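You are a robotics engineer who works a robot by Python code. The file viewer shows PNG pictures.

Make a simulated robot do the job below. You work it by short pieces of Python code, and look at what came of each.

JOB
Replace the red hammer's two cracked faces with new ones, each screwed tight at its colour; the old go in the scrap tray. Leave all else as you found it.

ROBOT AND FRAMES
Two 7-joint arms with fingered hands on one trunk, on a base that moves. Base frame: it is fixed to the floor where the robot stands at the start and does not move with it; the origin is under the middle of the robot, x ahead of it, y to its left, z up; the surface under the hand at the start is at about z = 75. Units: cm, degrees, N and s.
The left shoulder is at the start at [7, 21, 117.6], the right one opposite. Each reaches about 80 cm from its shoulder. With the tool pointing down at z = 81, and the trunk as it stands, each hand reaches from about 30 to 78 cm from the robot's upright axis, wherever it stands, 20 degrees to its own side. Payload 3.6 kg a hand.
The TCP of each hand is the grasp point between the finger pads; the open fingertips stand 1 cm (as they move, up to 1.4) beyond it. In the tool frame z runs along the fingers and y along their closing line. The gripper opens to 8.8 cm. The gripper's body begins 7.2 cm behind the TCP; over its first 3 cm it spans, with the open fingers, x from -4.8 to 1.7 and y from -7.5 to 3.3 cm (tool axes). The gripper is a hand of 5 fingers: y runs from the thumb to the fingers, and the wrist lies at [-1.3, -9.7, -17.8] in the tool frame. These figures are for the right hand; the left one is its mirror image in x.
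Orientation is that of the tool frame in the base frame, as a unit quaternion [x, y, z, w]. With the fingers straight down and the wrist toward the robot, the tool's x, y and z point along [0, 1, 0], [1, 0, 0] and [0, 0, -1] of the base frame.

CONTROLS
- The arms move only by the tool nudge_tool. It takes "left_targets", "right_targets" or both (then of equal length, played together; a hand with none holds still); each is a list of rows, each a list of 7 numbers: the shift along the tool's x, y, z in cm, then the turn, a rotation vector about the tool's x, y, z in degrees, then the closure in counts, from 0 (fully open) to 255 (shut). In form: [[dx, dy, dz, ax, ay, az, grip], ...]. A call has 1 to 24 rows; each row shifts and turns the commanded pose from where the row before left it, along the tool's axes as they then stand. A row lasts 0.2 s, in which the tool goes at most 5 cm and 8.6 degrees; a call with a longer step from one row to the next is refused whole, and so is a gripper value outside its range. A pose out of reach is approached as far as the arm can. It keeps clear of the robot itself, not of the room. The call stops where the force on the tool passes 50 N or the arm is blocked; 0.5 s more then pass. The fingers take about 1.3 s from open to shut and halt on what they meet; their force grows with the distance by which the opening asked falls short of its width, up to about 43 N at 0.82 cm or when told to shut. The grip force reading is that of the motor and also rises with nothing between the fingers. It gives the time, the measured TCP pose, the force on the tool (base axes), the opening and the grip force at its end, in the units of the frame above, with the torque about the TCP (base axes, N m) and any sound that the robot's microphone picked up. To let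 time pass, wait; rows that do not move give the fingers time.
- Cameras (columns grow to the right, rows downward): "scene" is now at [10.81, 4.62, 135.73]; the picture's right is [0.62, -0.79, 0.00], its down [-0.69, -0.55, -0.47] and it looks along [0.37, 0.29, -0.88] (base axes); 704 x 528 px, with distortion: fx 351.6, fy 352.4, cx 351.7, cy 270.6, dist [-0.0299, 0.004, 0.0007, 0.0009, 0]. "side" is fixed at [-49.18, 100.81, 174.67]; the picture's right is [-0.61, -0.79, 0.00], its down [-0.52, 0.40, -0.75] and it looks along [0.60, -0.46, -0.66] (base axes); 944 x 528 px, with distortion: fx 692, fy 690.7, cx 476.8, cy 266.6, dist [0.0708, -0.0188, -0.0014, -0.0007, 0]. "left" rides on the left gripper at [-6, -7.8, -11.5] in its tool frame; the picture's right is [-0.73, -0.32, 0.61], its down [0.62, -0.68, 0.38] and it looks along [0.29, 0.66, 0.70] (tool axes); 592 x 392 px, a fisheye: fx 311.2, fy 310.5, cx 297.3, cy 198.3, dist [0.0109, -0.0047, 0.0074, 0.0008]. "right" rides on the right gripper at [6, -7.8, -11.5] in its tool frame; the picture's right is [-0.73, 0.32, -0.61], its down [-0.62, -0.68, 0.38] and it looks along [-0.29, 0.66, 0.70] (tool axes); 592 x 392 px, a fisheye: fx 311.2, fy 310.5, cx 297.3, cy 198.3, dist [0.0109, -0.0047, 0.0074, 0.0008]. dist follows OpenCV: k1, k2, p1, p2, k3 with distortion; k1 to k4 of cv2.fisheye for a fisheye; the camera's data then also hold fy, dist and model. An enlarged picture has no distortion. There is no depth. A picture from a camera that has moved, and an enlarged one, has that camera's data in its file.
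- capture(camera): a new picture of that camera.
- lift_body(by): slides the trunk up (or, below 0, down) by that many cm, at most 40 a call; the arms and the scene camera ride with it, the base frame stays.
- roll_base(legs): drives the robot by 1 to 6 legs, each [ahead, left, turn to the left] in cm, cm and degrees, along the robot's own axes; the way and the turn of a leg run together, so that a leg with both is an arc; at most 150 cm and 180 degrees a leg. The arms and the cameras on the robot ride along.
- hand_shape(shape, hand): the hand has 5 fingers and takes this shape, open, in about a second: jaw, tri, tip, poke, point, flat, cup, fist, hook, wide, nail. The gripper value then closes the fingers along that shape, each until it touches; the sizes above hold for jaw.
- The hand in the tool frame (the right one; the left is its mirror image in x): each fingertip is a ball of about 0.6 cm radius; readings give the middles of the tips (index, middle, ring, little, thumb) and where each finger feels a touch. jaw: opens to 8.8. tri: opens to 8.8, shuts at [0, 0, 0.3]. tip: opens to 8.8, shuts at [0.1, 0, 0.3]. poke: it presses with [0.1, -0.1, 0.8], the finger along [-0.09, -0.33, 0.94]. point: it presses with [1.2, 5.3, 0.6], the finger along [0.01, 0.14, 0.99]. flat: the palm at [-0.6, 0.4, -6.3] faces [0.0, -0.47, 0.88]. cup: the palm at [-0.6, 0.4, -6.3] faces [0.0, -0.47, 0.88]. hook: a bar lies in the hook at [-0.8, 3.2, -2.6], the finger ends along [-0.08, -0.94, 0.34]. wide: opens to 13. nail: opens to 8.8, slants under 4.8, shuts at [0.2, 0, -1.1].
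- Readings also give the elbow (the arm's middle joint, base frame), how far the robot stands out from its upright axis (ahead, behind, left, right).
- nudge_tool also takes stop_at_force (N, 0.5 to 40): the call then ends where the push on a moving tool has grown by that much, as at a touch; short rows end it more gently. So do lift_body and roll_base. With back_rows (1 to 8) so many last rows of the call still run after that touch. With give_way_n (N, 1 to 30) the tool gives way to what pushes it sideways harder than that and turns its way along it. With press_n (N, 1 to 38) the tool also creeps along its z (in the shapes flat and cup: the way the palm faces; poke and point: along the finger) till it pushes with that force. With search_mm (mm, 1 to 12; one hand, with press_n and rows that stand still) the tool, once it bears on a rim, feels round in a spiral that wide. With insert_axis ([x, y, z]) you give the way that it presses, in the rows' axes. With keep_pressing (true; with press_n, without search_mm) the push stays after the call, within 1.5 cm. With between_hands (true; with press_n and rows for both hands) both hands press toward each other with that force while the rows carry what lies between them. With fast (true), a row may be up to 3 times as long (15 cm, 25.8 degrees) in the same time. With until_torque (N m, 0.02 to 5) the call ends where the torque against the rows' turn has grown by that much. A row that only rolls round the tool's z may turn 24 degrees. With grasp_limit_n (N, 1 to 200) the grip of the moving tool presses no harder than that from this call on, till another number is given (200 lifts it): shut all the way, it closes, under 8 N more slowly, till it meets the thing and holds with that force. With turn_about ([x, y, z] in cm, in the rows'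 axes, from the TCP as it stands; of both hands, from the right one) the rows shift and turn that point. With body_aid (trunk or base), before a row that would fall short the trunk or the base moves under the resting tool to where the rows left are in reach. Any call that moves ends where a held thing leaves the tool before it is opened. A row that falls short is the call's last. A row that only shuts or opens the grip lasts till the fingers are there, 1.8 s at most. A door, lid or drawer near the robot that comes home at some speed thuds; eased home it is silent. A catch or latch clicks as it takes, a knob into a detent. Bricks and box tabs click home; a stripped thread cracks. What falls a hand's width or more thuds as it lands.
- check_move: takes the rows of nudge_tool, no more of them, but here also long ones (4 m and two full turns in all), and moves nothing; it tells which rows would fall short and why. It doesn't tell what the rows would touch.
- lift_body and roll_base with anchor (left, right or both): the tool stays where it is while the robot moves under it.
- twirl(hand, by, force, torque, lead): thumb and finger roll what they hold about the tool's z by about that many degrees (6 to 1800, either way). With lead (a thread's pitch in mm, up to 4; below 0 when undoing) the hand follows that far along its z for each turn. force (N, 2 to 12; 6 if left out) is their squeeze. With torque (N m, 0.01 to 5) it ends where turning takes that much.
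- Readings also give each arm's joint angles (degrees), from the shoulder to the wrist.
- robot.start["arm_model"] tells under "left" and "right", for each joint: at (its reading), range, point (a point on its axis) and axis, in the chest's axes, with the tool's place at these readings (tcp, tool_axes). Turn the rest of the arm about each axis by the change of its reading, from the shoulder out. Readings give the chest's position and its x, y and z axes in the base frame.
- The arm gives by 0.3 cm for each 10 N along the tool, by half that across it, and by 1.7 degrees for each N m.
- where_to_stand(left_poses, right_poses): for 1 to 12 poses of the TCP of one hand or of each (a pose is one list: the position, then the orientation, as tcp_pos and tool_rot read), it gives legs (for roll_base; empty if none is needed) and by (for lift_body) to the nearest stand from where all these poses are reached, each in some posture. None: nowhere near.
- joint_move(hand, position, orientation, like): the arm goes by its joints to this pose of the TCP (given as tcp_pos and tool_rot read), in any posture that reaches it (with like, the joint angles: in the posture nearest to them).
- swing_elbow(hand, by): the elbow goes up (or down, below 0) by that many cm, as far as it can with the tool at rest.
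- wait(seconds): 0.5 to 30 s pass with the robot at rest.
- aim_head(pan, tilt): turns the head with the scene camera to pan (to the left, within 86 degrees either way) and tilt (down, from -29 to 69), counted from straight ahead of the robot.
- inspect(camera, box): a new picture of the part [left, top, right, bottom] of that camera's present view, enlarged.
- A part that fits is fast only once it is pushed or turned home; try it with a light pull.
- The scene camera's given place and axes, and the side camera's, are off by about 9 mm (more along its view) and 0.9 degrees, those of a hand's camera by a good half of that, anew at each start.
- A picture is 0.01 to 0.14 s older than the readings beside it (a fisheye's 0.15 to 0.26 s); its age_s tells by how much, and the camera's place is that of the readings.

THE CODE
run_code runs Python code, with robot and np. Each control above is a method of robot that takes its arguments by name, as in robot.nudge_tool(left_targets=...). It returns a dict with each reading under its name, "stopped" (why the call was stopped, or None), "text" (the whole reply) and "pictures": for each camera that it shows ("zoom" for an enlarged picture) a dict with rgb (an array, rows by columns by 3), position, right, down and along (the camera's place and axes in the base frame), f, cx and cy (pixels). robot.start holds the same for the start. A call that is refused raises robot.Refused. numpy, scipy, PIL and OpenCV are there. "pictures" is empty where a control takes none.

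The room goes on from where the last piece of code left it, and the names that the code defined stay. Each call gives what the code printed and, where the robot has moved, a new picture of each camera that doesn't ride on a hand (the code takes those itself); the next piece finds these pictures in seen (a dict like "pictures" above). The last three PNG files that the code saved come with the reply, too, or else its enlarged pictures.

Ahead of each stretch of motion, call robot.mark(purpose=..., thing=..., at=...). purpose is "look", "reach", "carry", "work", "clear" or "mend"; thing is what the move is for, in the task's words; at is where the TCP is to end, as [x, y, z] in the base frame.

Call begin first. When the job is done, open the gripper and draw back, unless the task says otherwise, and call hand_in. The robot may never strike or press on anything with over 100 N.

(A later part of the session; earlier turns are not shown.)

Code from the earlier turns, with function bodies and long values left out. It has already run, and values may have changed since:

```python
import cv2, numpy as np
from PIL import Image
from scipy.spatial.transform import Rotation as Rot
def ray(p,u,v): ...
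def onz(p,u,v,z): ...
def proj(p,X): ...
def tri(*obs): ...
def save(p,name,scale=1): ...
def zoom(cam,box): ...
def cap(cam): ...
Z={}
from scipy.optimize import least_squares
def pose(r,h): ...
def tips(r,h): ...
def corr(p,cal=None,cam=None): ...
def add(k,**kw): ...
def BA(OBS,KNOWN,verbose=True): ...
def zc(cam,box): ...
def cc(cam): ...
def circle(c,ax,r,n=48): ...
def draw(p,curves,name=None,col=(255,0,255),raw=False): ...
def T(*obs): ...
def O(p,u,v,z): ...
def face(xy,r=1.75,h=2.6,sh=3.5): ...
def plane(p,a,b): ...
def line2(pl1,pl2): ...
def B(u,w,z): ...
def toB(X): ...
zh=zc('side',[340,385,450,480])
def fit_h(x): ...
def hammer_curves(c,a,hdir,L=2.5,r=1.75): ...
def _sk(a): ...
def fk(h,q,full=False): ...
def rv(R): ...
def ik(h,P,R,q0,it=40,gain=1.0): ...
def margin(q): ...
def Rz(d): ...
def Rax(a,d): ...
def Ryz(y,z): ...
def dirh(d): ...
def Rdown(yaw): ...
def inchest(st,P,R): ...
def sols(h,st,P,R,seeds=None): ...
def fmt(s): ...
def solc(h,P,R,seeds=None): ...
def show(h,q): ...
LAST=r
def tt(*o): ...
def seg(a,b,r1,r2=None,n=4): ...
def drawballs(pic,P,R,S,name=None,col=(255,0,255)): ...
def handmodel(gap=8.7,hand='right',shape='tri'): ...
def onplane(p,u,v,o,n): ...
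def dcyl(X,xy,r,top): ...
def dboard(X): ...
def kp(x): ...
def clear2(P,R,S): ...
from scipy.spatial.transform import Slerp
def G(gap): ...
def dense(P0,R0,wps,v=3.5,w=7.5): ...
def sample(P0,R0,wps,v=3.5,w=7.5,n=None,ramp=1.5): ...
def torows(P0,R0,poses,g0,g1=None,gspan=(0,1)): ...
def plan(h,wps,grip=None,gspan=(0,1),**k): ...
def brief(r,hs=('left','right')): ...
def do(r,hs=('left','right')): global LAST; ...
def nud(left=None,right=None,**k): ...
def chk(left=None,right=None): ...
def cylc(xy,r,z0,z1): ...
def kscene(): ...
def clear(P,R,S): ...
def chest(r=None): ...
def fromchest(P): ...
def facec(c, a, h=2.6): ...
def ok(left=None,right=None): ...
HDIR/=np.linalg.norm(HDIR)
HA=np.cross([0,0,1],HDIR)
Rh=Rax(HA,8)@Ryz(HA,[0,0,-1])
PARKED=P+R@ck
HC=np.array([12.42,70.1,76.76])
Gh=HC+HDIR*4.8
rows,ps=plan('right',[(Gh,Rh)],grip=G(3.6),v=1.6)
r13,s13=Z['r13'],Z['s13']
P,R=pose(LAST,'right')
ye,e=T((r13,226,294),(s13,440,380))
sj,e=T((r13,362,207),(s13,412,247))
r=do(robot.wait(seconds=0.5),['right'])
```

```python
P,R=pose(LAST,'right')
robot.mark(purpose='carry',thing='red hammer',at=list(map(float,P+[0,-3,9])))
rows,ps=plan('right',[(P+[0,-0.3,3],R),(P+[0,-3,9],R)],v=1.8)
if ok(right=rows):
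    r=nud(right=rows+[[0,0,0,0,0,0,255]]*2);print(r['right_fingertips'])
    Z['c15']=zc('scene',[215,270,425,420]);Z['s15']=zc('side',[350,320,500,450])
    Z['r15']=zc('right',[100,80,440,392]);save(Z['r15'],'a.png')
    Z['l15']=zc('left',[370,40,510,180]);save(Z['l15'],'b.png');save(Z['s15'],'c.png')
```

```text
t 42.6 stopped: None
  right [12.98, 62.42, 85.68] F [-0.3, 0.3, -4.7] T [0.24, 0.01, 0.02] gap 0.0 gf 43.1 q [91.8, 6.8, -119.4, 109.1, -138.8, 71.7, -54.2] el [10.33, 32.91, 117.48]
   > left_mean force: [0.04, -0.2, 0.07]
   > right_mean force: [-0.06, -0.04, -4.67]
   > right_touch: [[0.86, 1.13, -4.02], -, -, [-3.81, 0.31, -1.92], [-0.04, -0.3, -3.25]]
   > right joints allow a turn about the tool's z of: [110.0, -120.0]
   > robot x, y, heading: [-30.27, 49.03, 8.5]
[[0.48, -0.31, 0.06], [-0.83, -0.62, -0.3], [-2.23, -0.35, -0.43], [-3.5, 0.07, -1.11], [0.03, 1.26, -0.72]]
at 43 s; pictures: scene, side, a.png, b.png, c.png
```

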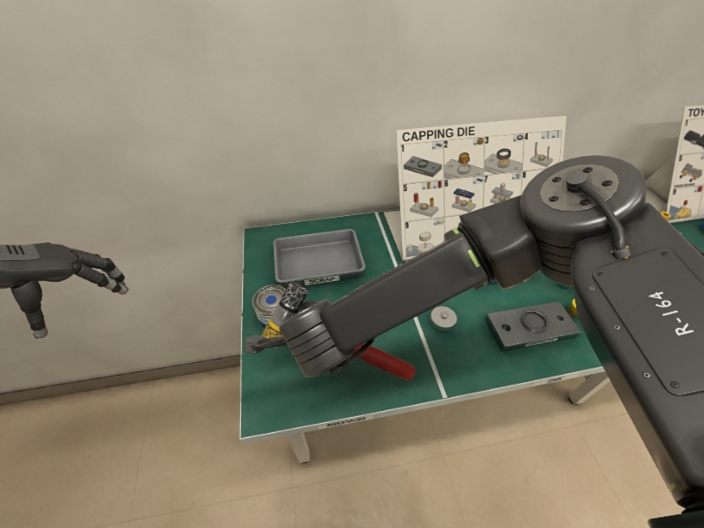

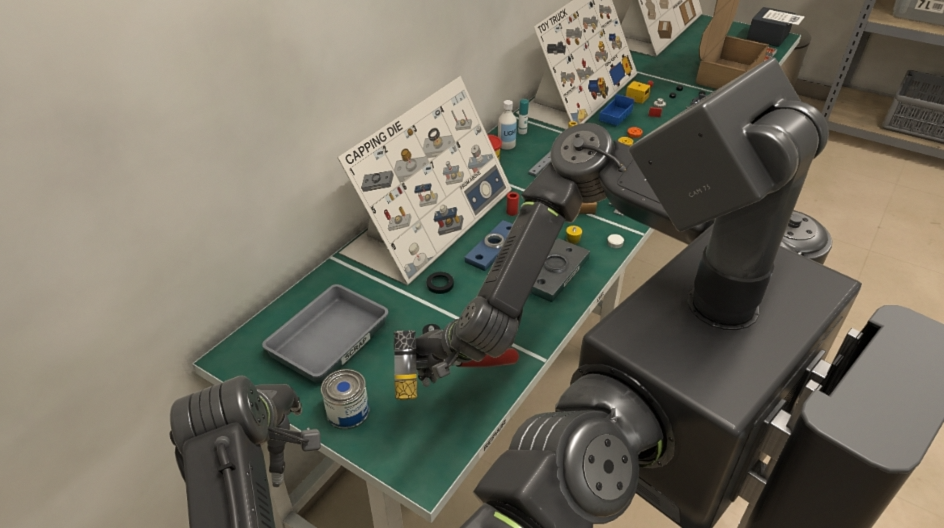

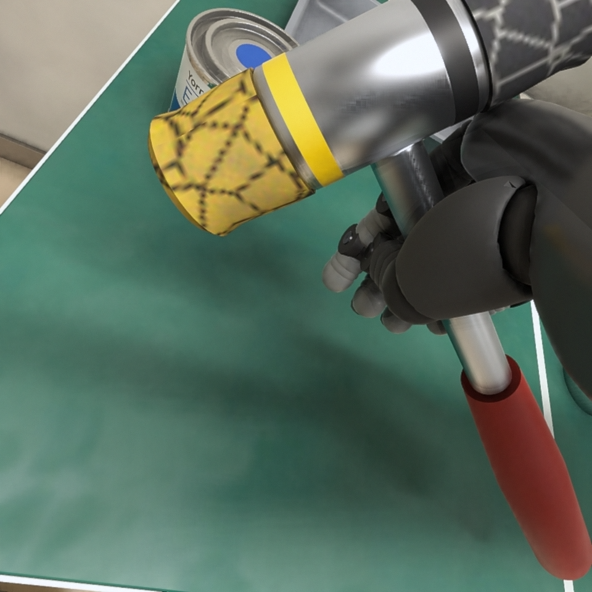

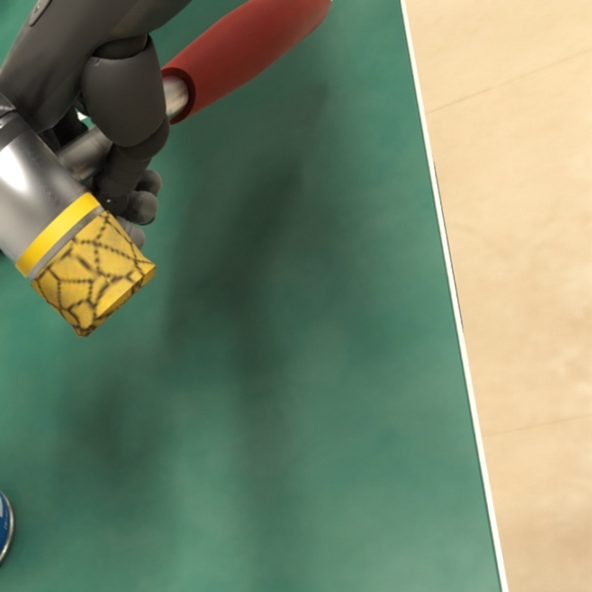

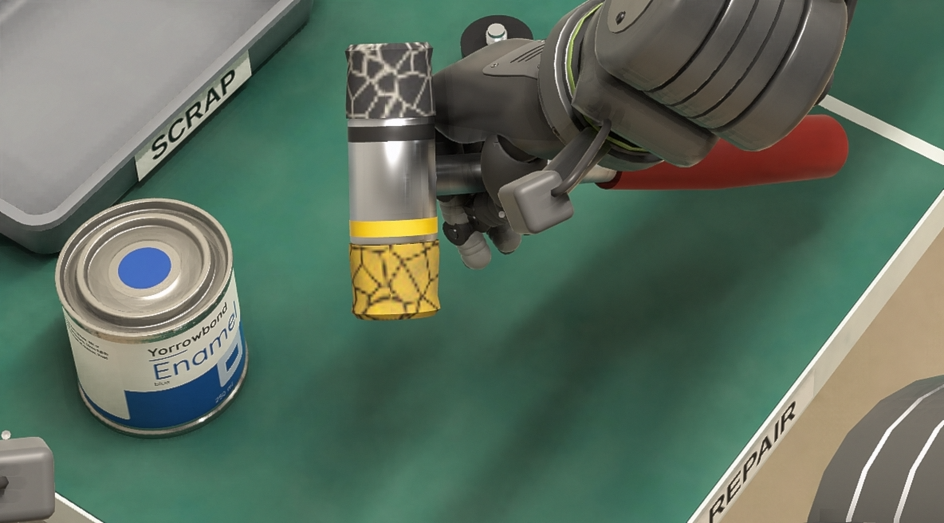

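```python
from scipy.ndimage import map_coordinates, gaussian_filter
def sil(o,c0,c1,r0,r1,n):
    a=c1-c0;a=a/np.linalg.norm(a);out=[]
    for sg in(1,-1):
        for t in np.linspace(0,1,n):
            c=c0+(c1-c0)*t;r=r0+(r1-r0)*t;v=o-c;v=v-a*(v@a);D=np.linalg.norm(v);v=v/D;s=np.cross(a,v)*sg
            k=r/D;out.append((c+r*(k*v+np.sqrt(1-k*k)*s),a))
    return out
def arc(o,c,a,r,n,span=70):
    v=o-c;v=v-a*(v@a);v/=np.linalg.norm(v);s=np.cross(a,v)
    return [(c+r*(np.cos(t)*v+np.sin(t)*s),-np.sin(t)*v+np.cos(t)*s) for t in np.radians(np.linspace(-span,span,n))]
HDIM=dict(r=1.75,L=2.45,g0=1.55,g1=2.15,rs=0.8,t0=11.4,ra=1.2,rb=1.5,rc=1.35)
def hammer_edges(o,c,R,D=None,ends=(-1,1)):   # R columns: handle direction, axis toward black, third
    D=D or HDIM;hd,a=R[:,0],R[:,1];E=[]
    E+=sil(o,c-a*2.2,c+a*2.2,D['r'],D['r'],12)
    for sg in(-1,1):
        for s in(D['g0'],D['g1']): E+=arc(o,c+a*sg*s,a,D['r'],11)
    E+=sil(o,c+hd*2.2,c+hd*10.6,D['rs'],D['rs'],12)
    E+=sil(o,c+hd*12,c+hd*17,D['ra'],D['rb'],6)+sil(o,c+hd*18,c+hd*24,D['rb'],D['rc'],7)
    return E
def occl(o,X,balls):
    if balls is None or not len(balls): return np.zeros(len(X),bool)
    d=X-o;L=np.linalg.norm(d,axis=1);d=d/L[:,None];b=balls[:,:3]-o
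    t=d@b.T;dist2=(b**2).sum(1)[None]-t**2
    return ((dist2<(balls[:,3]*1.05)[None]**2)&(t<L[:,None]+0.5)&(t>2.5)).any(1)
def robotballs(r,shapes=None):
    out=[];c,Rc=chest(r)
    for h in('left','right'):
        P,R=pose(r,h);S=handmodel(r[h+'_finger_gap'],h,r[h+'_shape'] if r[h+'_shape'] in('tri','tip','jaw') else 'tip')
        out.append(np.c_[P+S[:,:3]@R.T,S[:,3]])
        pts=fk(h,r[h+'_joint angles'],True)[2]@Rc.T+c
        out.append(np.array(seg(pts[5],pts[3],4.6,5.2,12)+seg(pts[3],pts[1],5.5,6,10)))
    return np.vstack(out)
def edgefit(pics,model,x0,balls=None,sched=(0.5,0.3,0.15,0.08,0.08),prior=None,names=None,thr=5):
    x=np.array(x0,float);qs=[corr(p) for p in pics]
    ims=[gaussian_filter(p['rgb'].astype(float),(1,1,0)) for p in pics]
    def ev(x):
        out=[]
        for q in qs:
            E=model(q['position'],x);X=np.array([e[0] for e in E]);Tn=np.array([e[1] for e in E]);out.append((X,Tn,proj(q,X)))
        return out
    for rng in sched:
        M=[]
        for q,im,(X,Tn,uv) in zip(qs,ims,ev(x)):
            t=proj(q,X+0.02*Tn)-uv;t/=np.linalg.norm(t,axis=1)[:,None]+1e-12;n=np.c_[-t[:,1],t[:,0]]
            sc=q['f']/np.maximum((X-q['position'])@q['along'],1);good=~occl(q['position'],X,balls)
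            H,W=im.shape[:2];good&=(uv[:,0]>3)&(uv[:,0]<W-4)&(uv[:,1]>3)&(uv[:,1]<H-4);tg=uv.copy()
            for i in np.where(good)[0]:
                k=max(2.5,rng*sc[i]);s=np.arange(-k-1,k+1.01,0.25);prof=0
                for dt in(-1.5,0,1.5):
                    pts=uv[i]+dt*t[i]+s[:,None]*n[i]
                    prof=prof+np.stack([map_coordinates(im[:,:,c],[pts[:,1],pts[:,0]],order=1,mode='nearest') for c in range(3)],1)/3
                g=np.linalg.norm(prof[8:]-prof[:-8],axis=1)/2;ss=s[4:-4];j=np.argmax(g*np.exp(-0.5*(ss/k)**2))
                if g[j]<thr or j in(0,len(g)-1): good[i]=False
                else: tg[i]=uv[i]+ss[j]*n[i]
            M.append((good,tg,n,sc))
        def res(x):
            r=[(((uv-tg)*n).sum(1)/sc)[good] for (X,Tn,uv),(good,tg,n,sc) in zip(ev(x),M)]
            return np.concatenate(r+([prior(x)*0.03] if prior else []))
        s=least_squares(res,x,loss='cauchy',f_scale=max(rng/4,0.03),max_nfev=15,diff_step=None,x_scale=1.0);x=s.x
    rr=res(x);print('fit n',[int(m[0].sum()) for m in M],'median',np.round(np.median(np.abs(rr)),3))
    if names:
        for p,nm,(X,Tn,uv),(good,tg,n,sc) in zip(pics,names,ev(x),M):
            if not nm: continue
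            im=np.ascontiguousarray(p['rgb']).copy()
            for a,b,g in zip(uv,tg,good):
                if np.abs(a).max()<2000: cv2.circle(im,(int(round(a[0]*16)),int(round(a[1]*16))),24,(255,0,255) if g else (0,120,255),-1,cv2.LINE_AA,4)
            Image.fromarray(im).save(nm)
    return x
def x2pose(x,R0): return x[:3],Rot.from_rotvec(x[3:6]/10).as_matrix()@R0
RH0=np.array([HDIR,HA,np.cross(HDIR,HA)]).T
keys=['r','g0','g1','rs','ra','rb','rc']
def m0(o,x): return hammer_edges(o,*x2pose(x,RH0),dict(HDIM,**dict(zip(keys,x[6:]))))
x=edgefit([zh,Z['c11'],Z['r12']],m0,[*HC,0,0,0]+[HDIM[k] for k in keys],sched=(0.25,0.2,0.1,0.08),names=['a.png','b.png','c.png'])
print(x,x2pose(x,RH0)[1].T)
```

```text
fit n [102, 115, 88] median 0.019
[12.62 70.22 76.61 -0.06  0.26 -0.21  1.68  1.54  2.15  0.78  1.16  1.47  1.41] [[ 0.08 -1.    0.  ]
 [ 1.    0.08 -0.03]
 [ 0.03  0.01  1.  ]]
at 43 s; pictures: a.png, b.png, c.png
```

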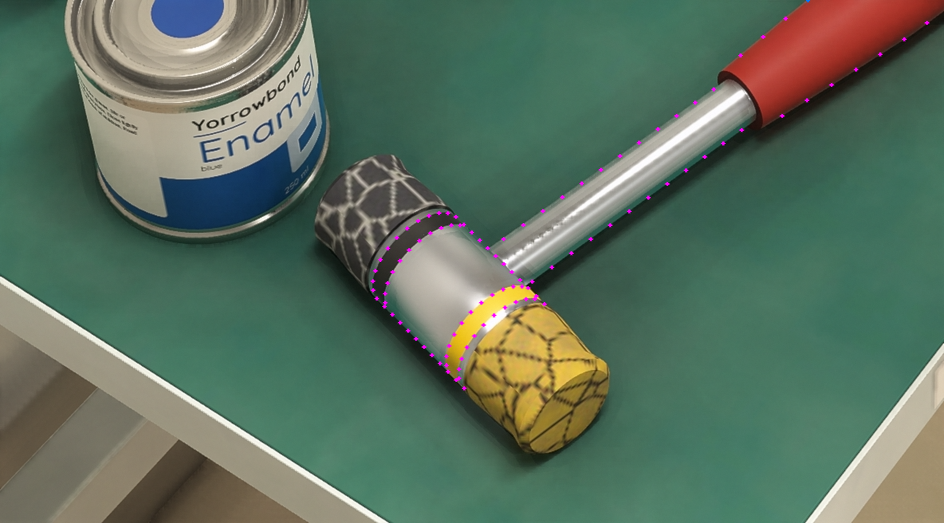

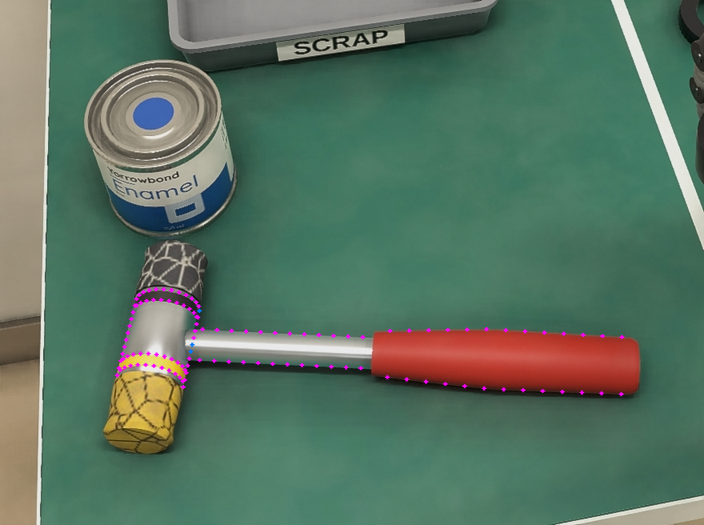

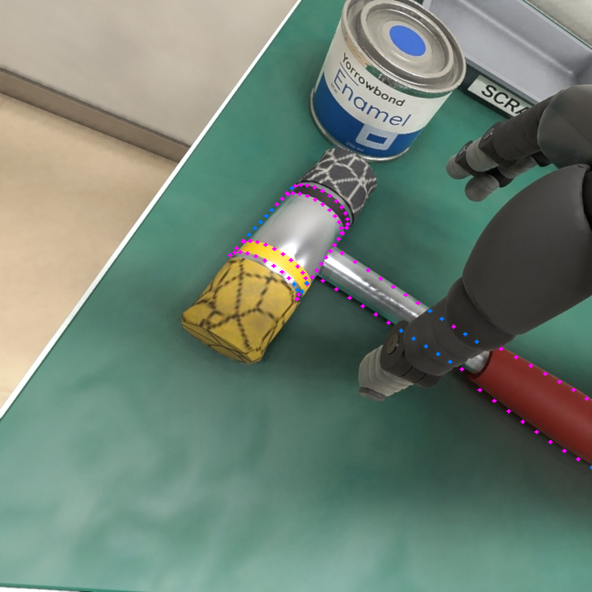

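```python
HOME=(np.array([12.6,70.2,76.7]),np.array([0.088,-0.996,0]))
HDIM.update(r=1.7,g0=1.54,g1=2.15,rs=0.78,ra=1.16,rb=1.47,rc=1.41)
s15,r15,l15,c15=Z['s15'],Z['r15'],Z['l15'],Z['c15']
ye=T((s15,395,317),(r15,187,175),(l15,118,298));he=T((s15,845,145),(r15,570,570));yr=T((s15,394,228),(r15,305,118));print(ye,he,yr)
def frame(hd,a):
    hd=hd/np.linalg.norm(hd);a=a-hd*(a@hd);a/=np.linalg.norm(a);return np.array([hd,a,np.cross(hd,a)]).T
a=yr[0]-ye[0];a/=np.linalg.norm(a);c=ye[0]+a*5.05;R0=frame(he[0]-c,a)
def fithammer(pics,c,R0,r=None,names=None,sched=(0.6,0.4,0.25,0.12,0.08)):
    r=r or LAST
    x=edgefit(pics,lambda o,x:hammer_edges(o,*x2pose(x,R0)),[*c,0,0,0],robotballs(r),sched=sched,names=names)
    c,Rm=x2pose(x,R0);P,R=pose(r,'right');ci,Ri=R.T@(c-P),R.T@Rm
    print('head',c,'axis',Rm[:,1],'handle',Rm[:,0]);print('in hand',ci,'axis',Ri[:,1],'handle',Ri[:,0]);return ci,Ri
HI=fithammer([s15,r15,l15,c15],c,R0,names=['a.png','b.png',None,'c.png'])
```

```text
(array([10.37, 68.06, 88.32]), [0.19, 0.06, 0.15]) (array([11.61, 43.92, 80.1 ]), [0.04, 0.04]) (array([12.5 , 66.66, 90.41]), [0.06, 0.06])
fit n [88, 96, 68, 24] median 0.019
head [13.7  65.83 91.57] axis [ 0.6  -0.41  0.68] handle [-0.06 -0.88 -0.48]
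in hand [ 4.1   1.09 -5.36] axis [-0.37  0.56 -0.74] handle [-0.92 -0.15  0.35]
at 43 s; pictures: a.png, b.png, c.png
```

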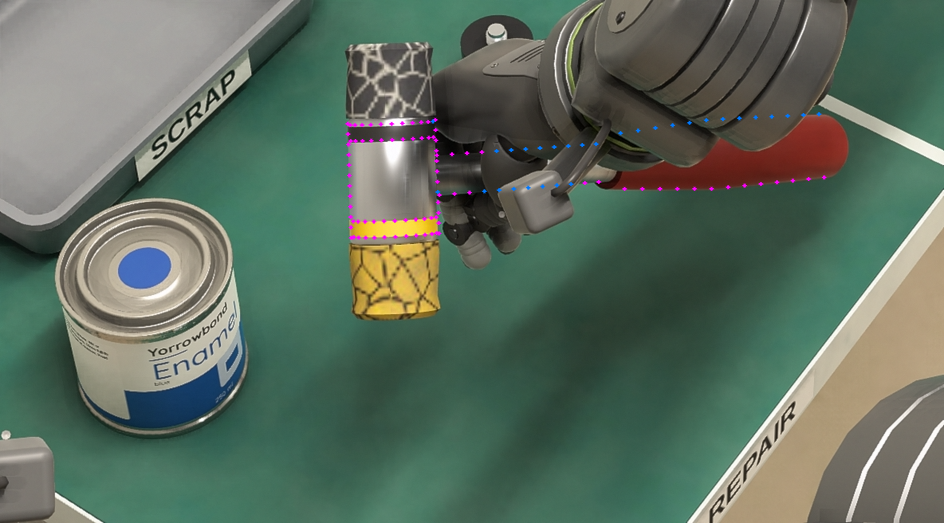

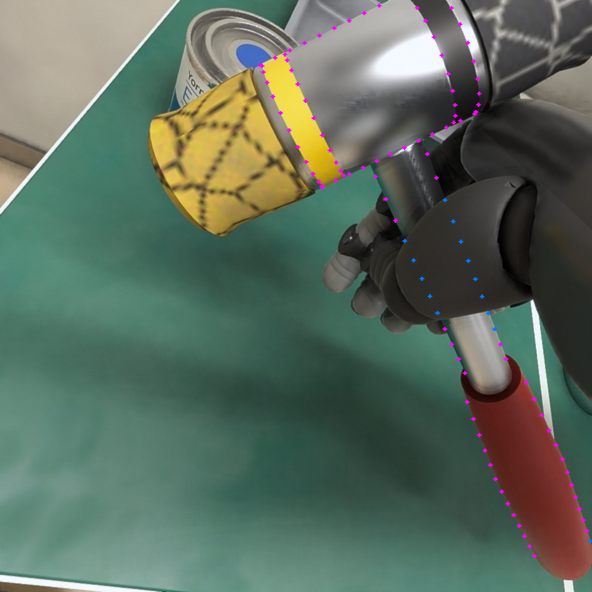

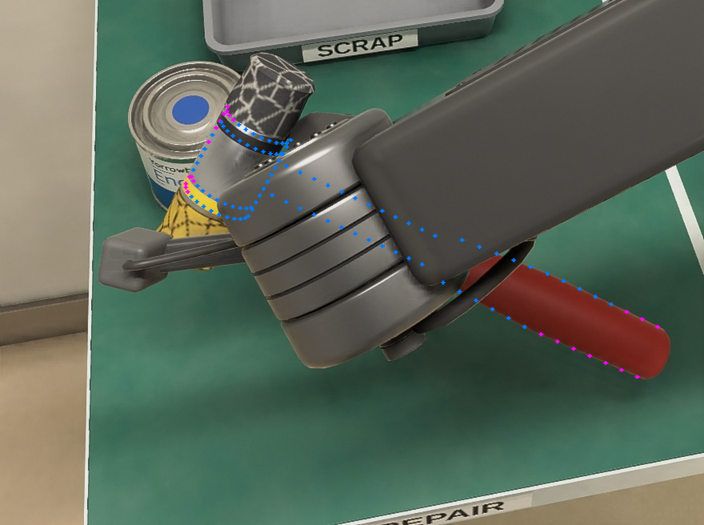

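```python
def Hpose(c,Rm,HI):
    R=Rm@HI[1].T;return np.array(c)-R@HI[0],R
def tochest(P,R): c,Rc=chest();return Rc.T@(np.array(P)-c),Rc.T@R
def ikb(h,P,R,q0=None,it=60): return ik(h,*tochest(P,R),q0 if q0 is not None else LAST[h+'_joint angles'],it=it)
def ballsat(P,R,S): return np.c_[P+S[:,:3]@R.T,S[:,3]]
def bdist(A,Bb): return (np.linalg.norm(A[:,None,:3]-Bb[None,:,:3],axis=2)-A[:,None,3]-Bb[None,:,3]).min()
HEAD=8.4
Hs=handmodel(0.0,'right','jaw');Hs=np.vstack([Hs,[[*t,0.7] for t in LAST['right_fingertips']]])
Ts=handmodel(4.6,'left','tip')
for phi in(-180,-150,-120,-90):
  for tilt in(0,20):
    W=fromchest([48,2,-23]);Yd=Rax(dirh(HEAD),-tilt)@[0,0,1]
    Rm=frame(dirh(HEAD+phi)-Yd*(dirh(HEAD+phi)@Yd),-Yd);P,R=Hpose(W,Rm,HI)
    s=solc('right',*tochest(P,R),[[40,20,-60,110,-120,30,0],[20,20,-30,110,-60,30,-60],[10,20,-20,100,0,-20,-120]])
    print(phi,tilt,Yd,' | '.join(show('right',q) for q in s))
    Hb=ballsat(P,R,Hs)
    print('    clear',[(yaw,round(bdist(Hb,ballsat(W+Yd*4.1,Ryz(dirh(HEAD+yaw),-Yd),Ts)),1)) for yaw in range(-120,21,20)])
```

```text
-180 0 [0. 0. 1.] [   31    25   -53    83   -31    62  -126] m 19 el    23   -32   -24 | [   31    25   -53    83   -31    62  -126] m 19 el    23   -32   -24 | [   33    27   -57    83   -27    61  -129] m 20 el    24   -33   -23
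    clear [(-120, np.float64(2.2)), (-100, np.float64(2.9)), (-80, np.float64(3.4)), (-60, np.float64(2.5)), (-40, np.float64(1.9)), (-20, np.float64(1.5)), (0, np.float64(1.3)), (20, np.float64(1.5))]
-180 20 [-0.05  0.34  0.94] [   38    32   -58    93   -48    53  -105] m 28 el    25   -35   -21 | [   36    31   -56    93   -50    54  -104] m 27 el    24   -35   -21 | [   48    36   -73    93   -34    47  -114] m 34 el    27   -37   -17
    clear [(-120, np.float64(2.2)), (-100, np.float64(2.9)), (-80, np.float64(3.4)), (-60, np.float64(2.5)), (-40, np.float64(1.8)), (-20, np.float64(1.5)), (0, np.float64(1.3)), (20, np.float64(1.5))]
-150 0 [0. 0. 1.] 
    clear [(-120, np.float64(1.5)), (-100, np.float64(1.9)), (-80, np.float64(2.5)), (-60, np.float64(3.2)), (-40, np.float64(3.0)), (-20, np.float64(2.2)), (0, np.float64(1.6)), (20, np.float64(1.3))]
-150 20 [-0.05  0.34  0.94] [   70    25  -101    69    -8    81  -124] m  0 el    34   -32   -10 | [   70    25  -101    69    -8    81  -124] m  0 el    34   -32   -10 | [   70    25  -101    69    -7    81  -125] m  0 el    34   -32   -10
    clear [(-120, np.float64(1.5)), (-100, np.float64(2.0)), (-80, np.float64(2.6)), (-60, np.float64(3.4)), (-40, np.float64(2.8)), (-20, np.float64(2.1)), (0, np.float64(1.6)), (20, np.float64(1.3))]
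-120 0 [0. 0. 1.] 
    clear [(-120, np.float64(1.2)), (-100, np.float64(1.3)), (-80, np.float64(1.7)), (-60, np.float64(2.2)), (-40, np.float64(2.9)), (-20, np.float64(3.4)), (0, np.float64(2.5)), (20, np.float64(1.9))]
-120 20 [-0.05  0.34  0.94] 
    clear [(-120, np.float64(1.2)), (-100, np.float64(1.3)), (-80, np.float64(1.7)), (-60, np.float64(2.3)), (-40, np.float64(3.0)), (-20, np.float64(3.3)), (0, np.float64(2.5)), (20, np.float64(1.9))]
-90 0 [0. 0. 1.] 
    clear [(-120, np.float64(1.8)), (-100, np.float64(1.4)), (-80, np.float64(1.2)), (-60, np.float64(1.5)), (-40, np.float64(1.9)), (-20, np.float64(2.5)), (0, np.float64(3.2)), (20, np.float64(3.0))]
-90 20 [-0.05  0.34  0.94] 
    clear [(-120, np.float64(1.8)), (-100, np.float64(1.4)), (-80, np.float64(1.2)), (-60, np.float64(1.5)), (-40, np.float64(2.0)), (-20, np.float64(2.6)), (0, np.float64(3.2)), (20, np.float64(3.0))]
at 43 s; pictures: none, as the robot has not moved
```

```python
def hammerballs(HI):
    c,Rm=HI;hd,a=Rm[:,0],Rm[:,1]
    return np.array(seg(c-a*4,c+a*4,2.0,2.0,6)+seg(c+hd*2,c+hd*11,0.85,0.85,8)+seg(c+hd*12,c+hd*23.5,1.55,1.55,9))
def track(h,ps,q=None):
    q=np.array(LAST[h+'_joint angles'] if q is None else q,float);out=[]
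    for P,R in ps:
        q,e=ik(h,*tochest(P,R),q,it=12,gain=0.5);out.append((q.copy(),e))
    return out
CAN=np.array([23.36,72.77])
def roomclear(Bl):
    X,r=Bl[:,:3],Bl[:,3];b=np.array([toB(x) for x in X])
    on=(b[:,0]>-r)&(b[:,1]>-r)
    tray=np.linalg.norm(np.maximum(np.abs(b-[19.2,38.7,75])-[10.5,7.6,3.6],0),axis=1)
    return np.array([np.where(on,X[:,2]-75-r,99).min(),(dcyl(X,CAN,3.7,82)-r).min(),(dcyl(X,PARKED[:2],1.8,78.4)-r).min(),(tray-r).min()])
for phi in(-180,-190,-200,-210):
    tilt=10
    W=fromchest([49,2,-23]);Yd=Rax(dirh(HEAD),-tilt)@[0,0,1]
    Rm=frame(dirh(HEAD+phi)-Yd*(dirh(HEAD+phi)@Yd),-Yd);P,R=Hpose(W,Rm,HI)
    P0_,R0_=pose(LAST,'right');Rmid=Slerp([0,1],Rot.from_matrix([R0_,R]))(0.5).as_matrix()
    rr,ps=plan('right',[((P0_+P)/2+[0,0,4],Rmid),(P,R)],w=8.2,ramp=1.5)
    HB=np.vstack([Hs,hammerballs(HI)])
    print(phi,len(rr),np.min([roomclear(ballsat(*a,HB)) for a in ps],0),ok(right=rr))
    tk=track('right',ps);print(show('right',tk[-1][0]),min(margin(q) for q,e in tk),max(e for q,e in tk))
```

```text
-180 17 [ 3.89 10.09 13.08 18.33] True
[   42    31   -66    86   -27    54  -124] m 27 el    26   -35   -20 14.162603990753283 2.95110562224397e-14
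-190 17 [ 3.83 10.09 13.14 18.34] True
[   35    32   -60    93   -33    42  -123] m 39 el    24   -35   -22 14.094236062601581 4.354792321283889e-14
-200 17 [ 3.76 10.09 13.12 18.34] True
[   28    30   -56    98   -41    31  -122] m 46 el    21   -35   -24 14.017479183976434 3.574849180676073e-14
-210 17 [ 3.51 10.09 13.1  18.34] True
[   22    27   -51   102   -52    22  -118] m 42 el    19   -33   -26 13.932555994374312 4.899088923840081e-09
at 43 s; pictures: scene, side
```

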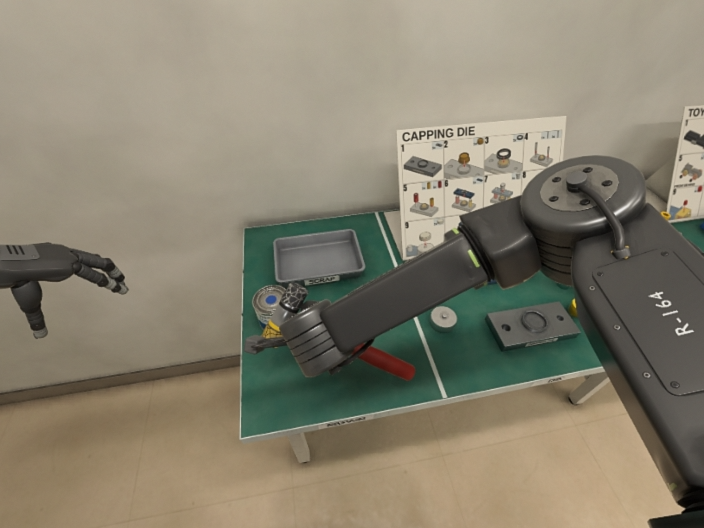

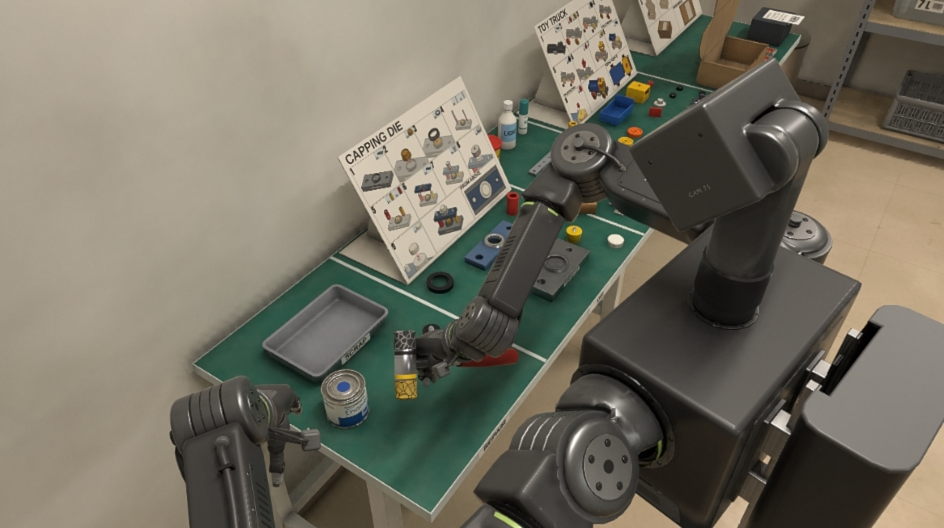

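```python
W=fromchest([49,2,-23]);Yd=Rax(dirh(HEAD),-10)@[0,0,1];phi=-185
Rm=frame(dirh(HEAD+phi)-Yd*(dirh(HEAD+phi)@Yd),-Yd);Pw,Rw=Hpose(W,Rm,HI)
robot.mark(purpose='reach',thing='cracked yellow face',at=list(map(float,W+Yd*4)))
r=do(robot.hand_shape(shape='tip',hand='left'));print(r['left_fingertips'])
P0_,R0_=pose(LAST,'right');Rmid=Slerp([0,1],Rot.from_matrix([R0_,Rw]))(0.5).as_matrix()
rr,psr=plan('right',[((P0_+Pw)/2+[0,0,4],Rmid),(Pw,Rw)],n=22,ramp=3)
RT=Ryz(dirh(HEAD-85),-Yd);PT_=W+Yd*13
rl,psl=plan('left',[(PT_+[-4,13,1.5],Ryz(dirh(HEAD-70),-Yd)),(PT_,RT)],grip=G(5.5),n=22,ramp=3)
Ts=handmodel(7,'left','tip')
print([round(bdist(ballsat(*a,HB),ballsat(*b,Ts)),1) for a,b in zip(psr,psl)])
print(robot.check_move(left_targets=rl,right_targets=rr)['text'])
tk=track('left',psl);print([show('left',tk[i][0]) for i in(5,10,15,21)])
```

```text
t 43.5 stopped: None
  left [3.97, 88.64, 102.04] F [0.6, -1.0, -0.1] T [0.03, 0.0, -0.01] gap 8.62 gf 0.0 q [-44.9, 80.8, 53.8, 123.5, 101.0, -65.4, -20.1] el [-31.42, 101.23, 114.63]
  right [12.98, 62.42, 85.67] F [0.6, -0.2, -4.8] T [0.21, 0.03, -0.01] gap 0.0 gf 42.3 q [91.8, 6.7, -119.5, 109.0, -138.7, 71.7, -54.3] el [10.33, 32.91, 117.48]
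   > right_touch: [[0.85, 1.14, -4.03], -, -, [-3.8, 0.3, -1.94], [-0.13, -0.37, -3.22]]
   > robot x, y, heading: [-30.27, 49.03, 8.5]
[[0.0, 4.83, 0.25], [0.77, -0.25, -3.7], [2.1, -0.64, -4.44], [3.07, -0.74, -4.75], [0.01, -4.96, 0.15]]
[np.float64(18.0), np.float64(17.9), np.float64(17.6), np.float64(17.2), np.float64(16.1), np.float64(14.9), np.float64(13.8), np.float64(12.8), np.float64(11.7), np.float64(10.8), np.float64(9.9), np.float64(9.1), np.float64(8.3), np.float64(7.6), np.float64(7.0), np.float64(6.6), np.float64(6.4), np.float64(6.3), np.float64(6.5), np.float64(6.7), np.float64(6.9), np.float64(7.0)]
every row is in reach
left fingertips at the last pose, as now bent (base frame): [[18.9, 56.0, 107.7], [18.4, 61.8, 110.8], [19.5, 62.5, 111.3], [20.5, 62.9, 111.6], [16.6, 65.4, 106.2]]
right fingertips at the last pose, as now bent (base frame): [[12.4, 60.3, 97.4], [11.3, 59.6, 96.9], [10.1, 59.4, 96.2], [9.3, 58.9, 94.8], [12.4, 60.8, 95.6]]
['[  -30    98    35   117   120   -55   -29] m 26 el    12    51     4', '[  -42   116    43   110   140   -47   -43] m 24 el    18    48    10', '[  -54   129    55   105   146   -44   -49] m 12 el    25    43    11', '[  -62   141    63   100   146   -42   -51] m  4 el    30    38    11']
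at 43 s; pictures: scene, side
```

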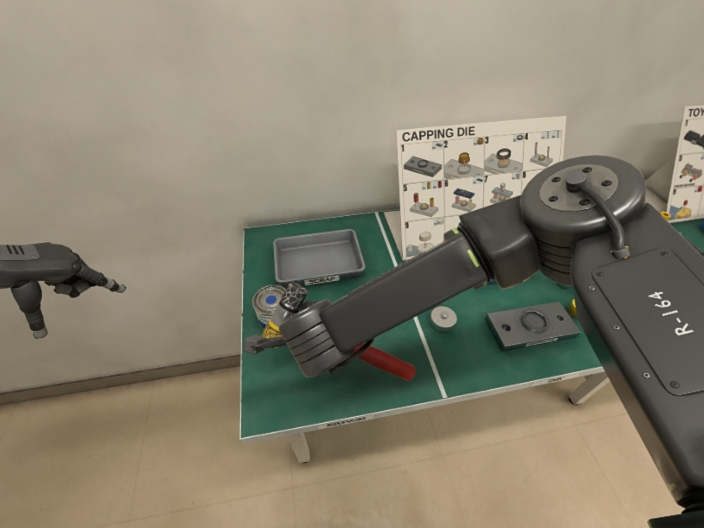

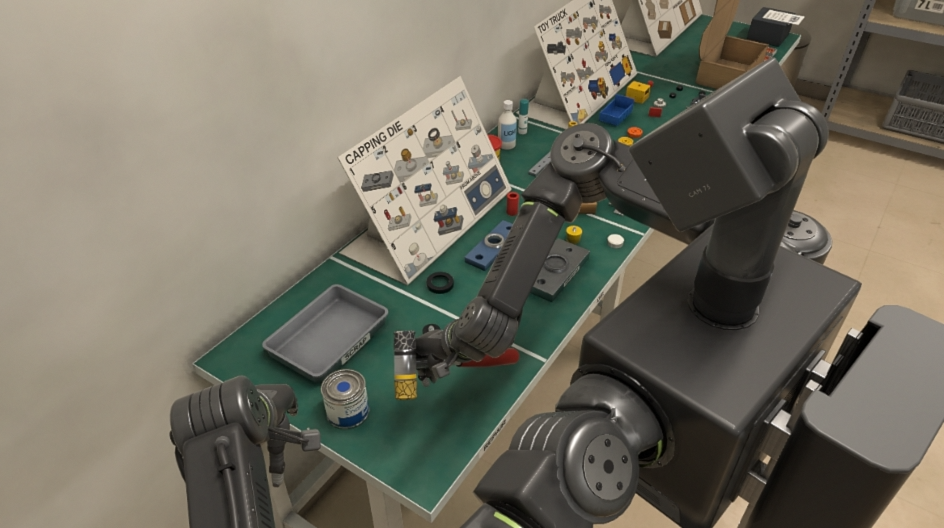

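```python
PT_=W+Yd*12.5
qT,e=ikb('left',PT_,RT,[95,35,-95,100,100,-50,-20]);print(show('left',qT),e)
q0=np.array(LAST['left_joint angles']);c,Rc=chest();HBw=ballsat(Pw,Rw,HB)
for t in np.linspace(0,1,9):
    p,r_=fk('left',q0+(qT-q0)*t);p=c+Rc@p;r_=Rc@r_;b=ballsat(p,r_,Ts)
    print(p,r_[:,2],round(bdist(b,HBw),1),roomclear(b))
```

```text
[   92    43   -84   100   118   -56   -34] m 25 el    31    40     1 2.220446049250313e-14
[  3.76  88.48 101.98] [ 0.  0. -1.] 24.4 [99.   25.6  44.58 34.03]
[  4.79  87.97 101.09] [ 0.04 -0.13 -0.99] 23.7 [99.   24.54 43.56 32.87]
[  6.78  85.72 100.45] [ 0.07 -0.27 -0.96] 21.2 [99.   22.64 41.   30.82]
[  9.43  81.87 100.52] [ 0.08 -0.38 -0.92] 17.3 [99.   20.98 37.49 28.82]
[ 12.16  76.84 101.47] [ 0.07 -0.46 -0.88] 13.0 [27.26 20.63 34.03 28.14]
[ 14.34  71.29 103.04] [ 0.03 -0.49 -0.87] 8.4 [25.54 20.02 31.57 28.23]
[ 15.75  66.1  104.65] [ 0.   -0.45 -0.9 ] 5.9 [27.22 21.15 30.37 28.91]
[ 16.67  62.25 105.83] [-0.01 -0.34 -0.94] 6.1 [28.73 22.77 29.9  30.05]
[ 17.75  60.66 106.63] [ 0.03 -0.17 -0.98] 6.6 [30.13 24.09 29.52 30.76]
at 43 s; pictures: none, as the robot has not moved
```

```python
robot.mark(purpose='carry',thing='red hammer',at=list(map(float,Pw)))
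if ok(right=rr):
    nud(right=rr)
    robot.mark(purpose='reach',thing='cracked yellow face',at=list(map(float,W+Yd*4)))
    do(robot.joint_move(hand='left',position=list(map(float,PT_)),orientation=list(map(float,Rot.from_matrix(RT).as_quat())),like=list(map(float,qT))))
def zat(cam,X,half,r=None):
    p=cc(cam);q=corr(p);uv=proj(q,X)[0];d=np.linalg.norm(np.array(X)-q['position']);k=half*p['f']/d;H,Wd=p['rgb'].shape[:2]
    kx,ky=(k*1.8,k) if cam=='side' else (k*1.33,k) if cam=='scene' else (k,k)
    u=np.clip(uv[0],kx,Wd-kx);v=np.clip(uv[1],ky,H-ky)
    return zc(cam,[max(0,u-kx),max(0,v-ky),min(Wd,u+kx),min(H,v+ky)])
def hpose(r=None):
    P,R=pose(r or LAST,'right');return P+R@HI[0],R@HI[1]
c,Rm=hpose()
pics=[zat('scene',c+Rm[:,0]*6,14),zat('side',c,8),zat('left',c,8),zat('right',c+Rm[:,0]*2,7)]
HI=fithammer(pics,c,Rm,names=['a.png','b.png','c.png',None])
```

```text
t 48.5 stopped: None
  right [12.01, 60.36, 97.0] F [-0.5, 0.6, -5.1] T [0.26, -0.17, 0.02] gap 0.0 gf 42.7 q [39.9, 33.1, -66.2, 90.2, -27.0, 46.7, -126.4] el [0.0, 17.88, 97.61]
   > right_touch: [[1.43, 1.93, -4.6], -, -, [-4.12, 1.02, -5.94], [0.67, -1.61, -4.36]]
   > right joints allow a turn about the tool's z of: [50.0, -60.0]
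   > robot x, y, heading: [-30.27, 49.03, 8.5]
t 52.4 stopped: None
  left [17.86, 60.46, 106.7] F [-0.6, 0.1, -0.7] T [0.01, -0.03, 0.01] gap 8.62 gf 0.0 q [88.5, 42.8, -79.6, 100.7, 114.4, -58.3, -32.0] el [-4.94, 93.29, 117.86]
  right [12.11, 60.18, 96.94] F [-1.0, -0.3, -6.1] T [0.23, -0.12, 0.02] gap 0.0 gf 43.7 q [40.0, 33.2, -66.8, 89.9, -26.5, 46.7, -127.0] el [0.15, 17.59, 98.12]
   > right_touch: [[1.5, 1.83, -4.6], -, -, [-4.14, 0.96, -5.9], [0.69, -1.58, -4.34]]
   > robot x, y, heading: [-30.27, 49.03, 8.5]
fit n [40, 31, 43, 22] median 0.036
head [17.75 58.13 94.78] axis [-0.02 -0.21 -0.98] handle [-1.   -0.06  0.04]
in hand [ 3.92  0.72 -4.99] axis [-0.42  0.52 -0.74] handle [-0.9  -0.19  0.38]
at 52 s; pictures: scene, side, a.png, b.png, c.png
```

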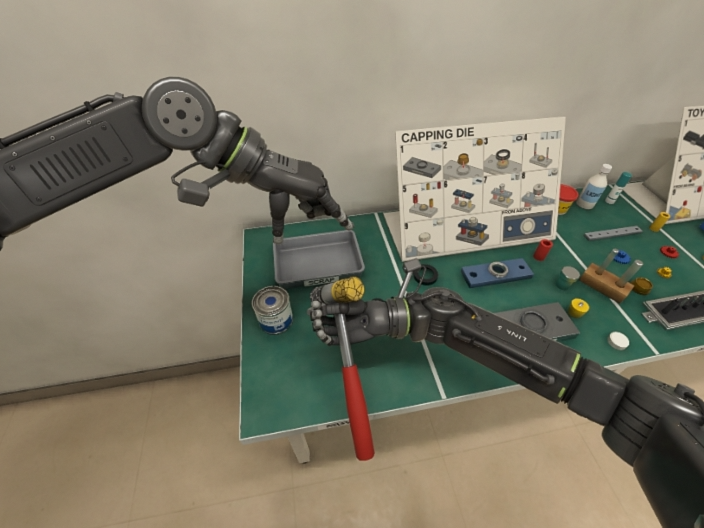

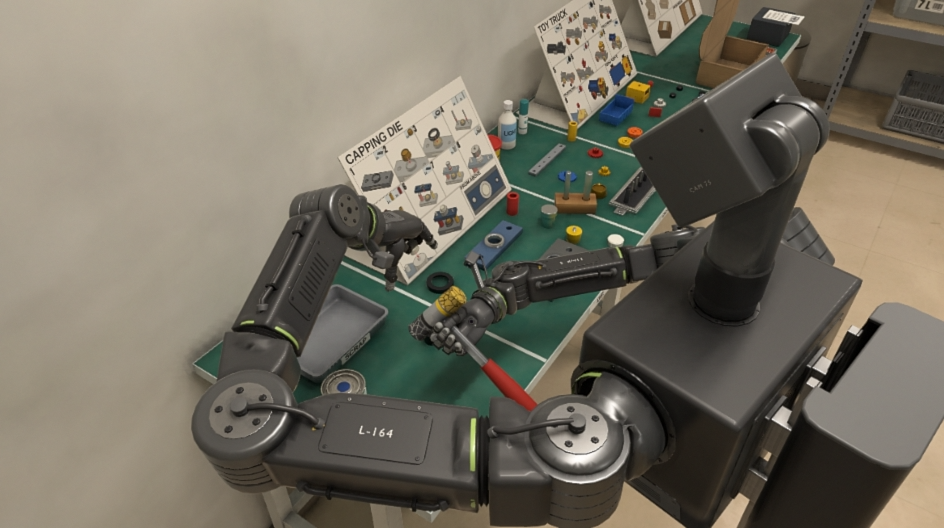

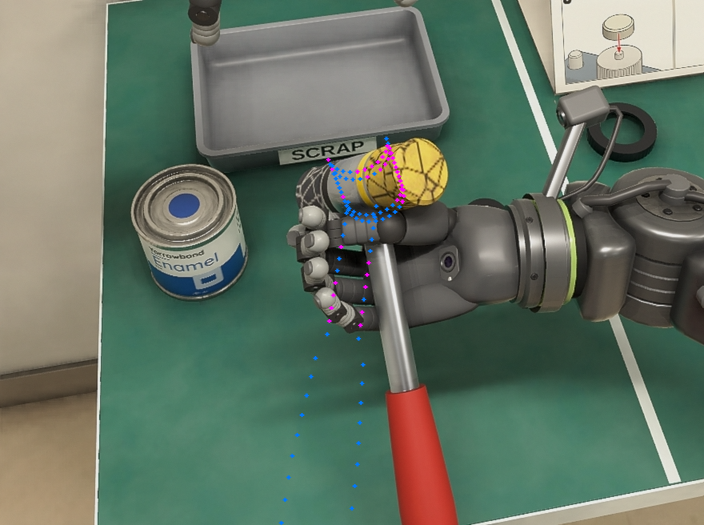

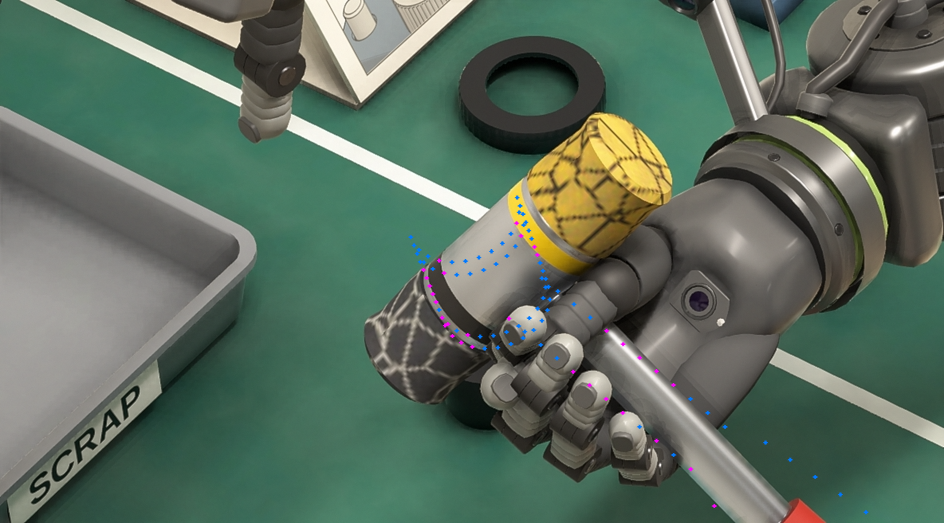

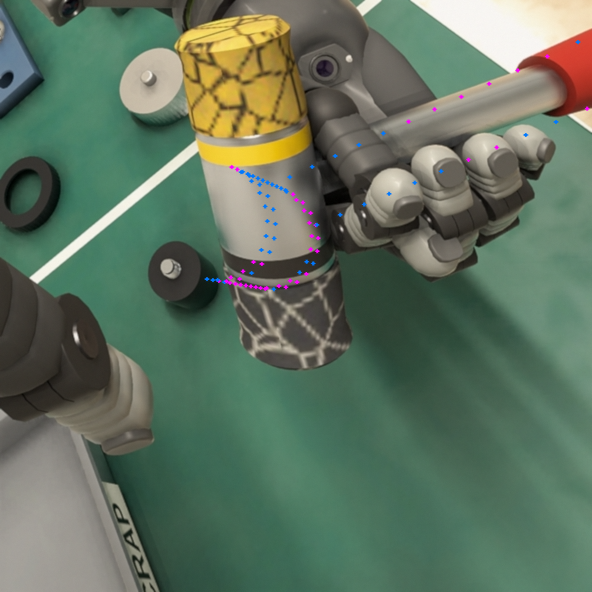

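```python
pc_,ps_,pl_,pr_=pics
ye=T((pc_,418,172),(ps_,628,160),(pl_,232,33));gs=T((pc_,405,388),(ps_,790,520),(pl_,545,85));print(ye,gs)
be=T((ps_,400,360),(pl_,297,340));print(be)
a=be[0]-ye[0];a/=np.linalg.norm(a);c=ye[0]+a*5.05;R0=frame(gs[0]-c,a)
def fithammer(pics,c,R0,r=None,names=None,sched=(0.6,0.4,0.25,0.12,0.08),balls=True):
    r=r or LAST
    x=edgefit(pics,lambda o,x:hammer_edges(o,*x2pose(x,R0)),[*c,0,0,0],robotballs(r) if balls else None,sched=sched,names=names)
    c,Rm=x2pose(x,R0);P,R=pose(r,'right');ci,Ri=R.T@(c-P),R.T@Rm
    print('head',c,'axis',Rm[:,1],'handle',Rm[:,0]);print('in hand',ci,'axis',Ri[:,1],'handle',Ri[:,0]);return ci,Ri
HI=fithammer(pics,c,R0,names=['a.png','b.png',None,'c.png'],sched=(0.4,0.25,0.12,0.08))
print(LAST['right_fingertips'])
```

```text
(array([14.62, 54.71, 99.45]), [0.06, 0.05, 0.1]) (array([ 7.8 , 54.28, 89.21]), [0.23, 0.32, 0.19])
(array([17.92, 61.03, 92.18]), [0.08, 0.08])
fit n [78, 55, 63, 46] median 0.021
head [16.25 57.74 95.77] axis [ 0.3   0.61 -0.73] handle [-0.77 -0.29 -0.56]
in hand [ 2.84 -0.43 -4.03] axis [ 0.13  0.98 -0.16] handle [-0.97  0.09 -0.24]
[[0.45, -0.44, -0.06], [-0.83, -0.62, -0.3], [-2.23, -0.35, -0.43], [-3.56, -0.08, -1.15], [-0.06, 1.68, -0.88]]
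at 52 s; pictures: a.png, b.png, c.png
```

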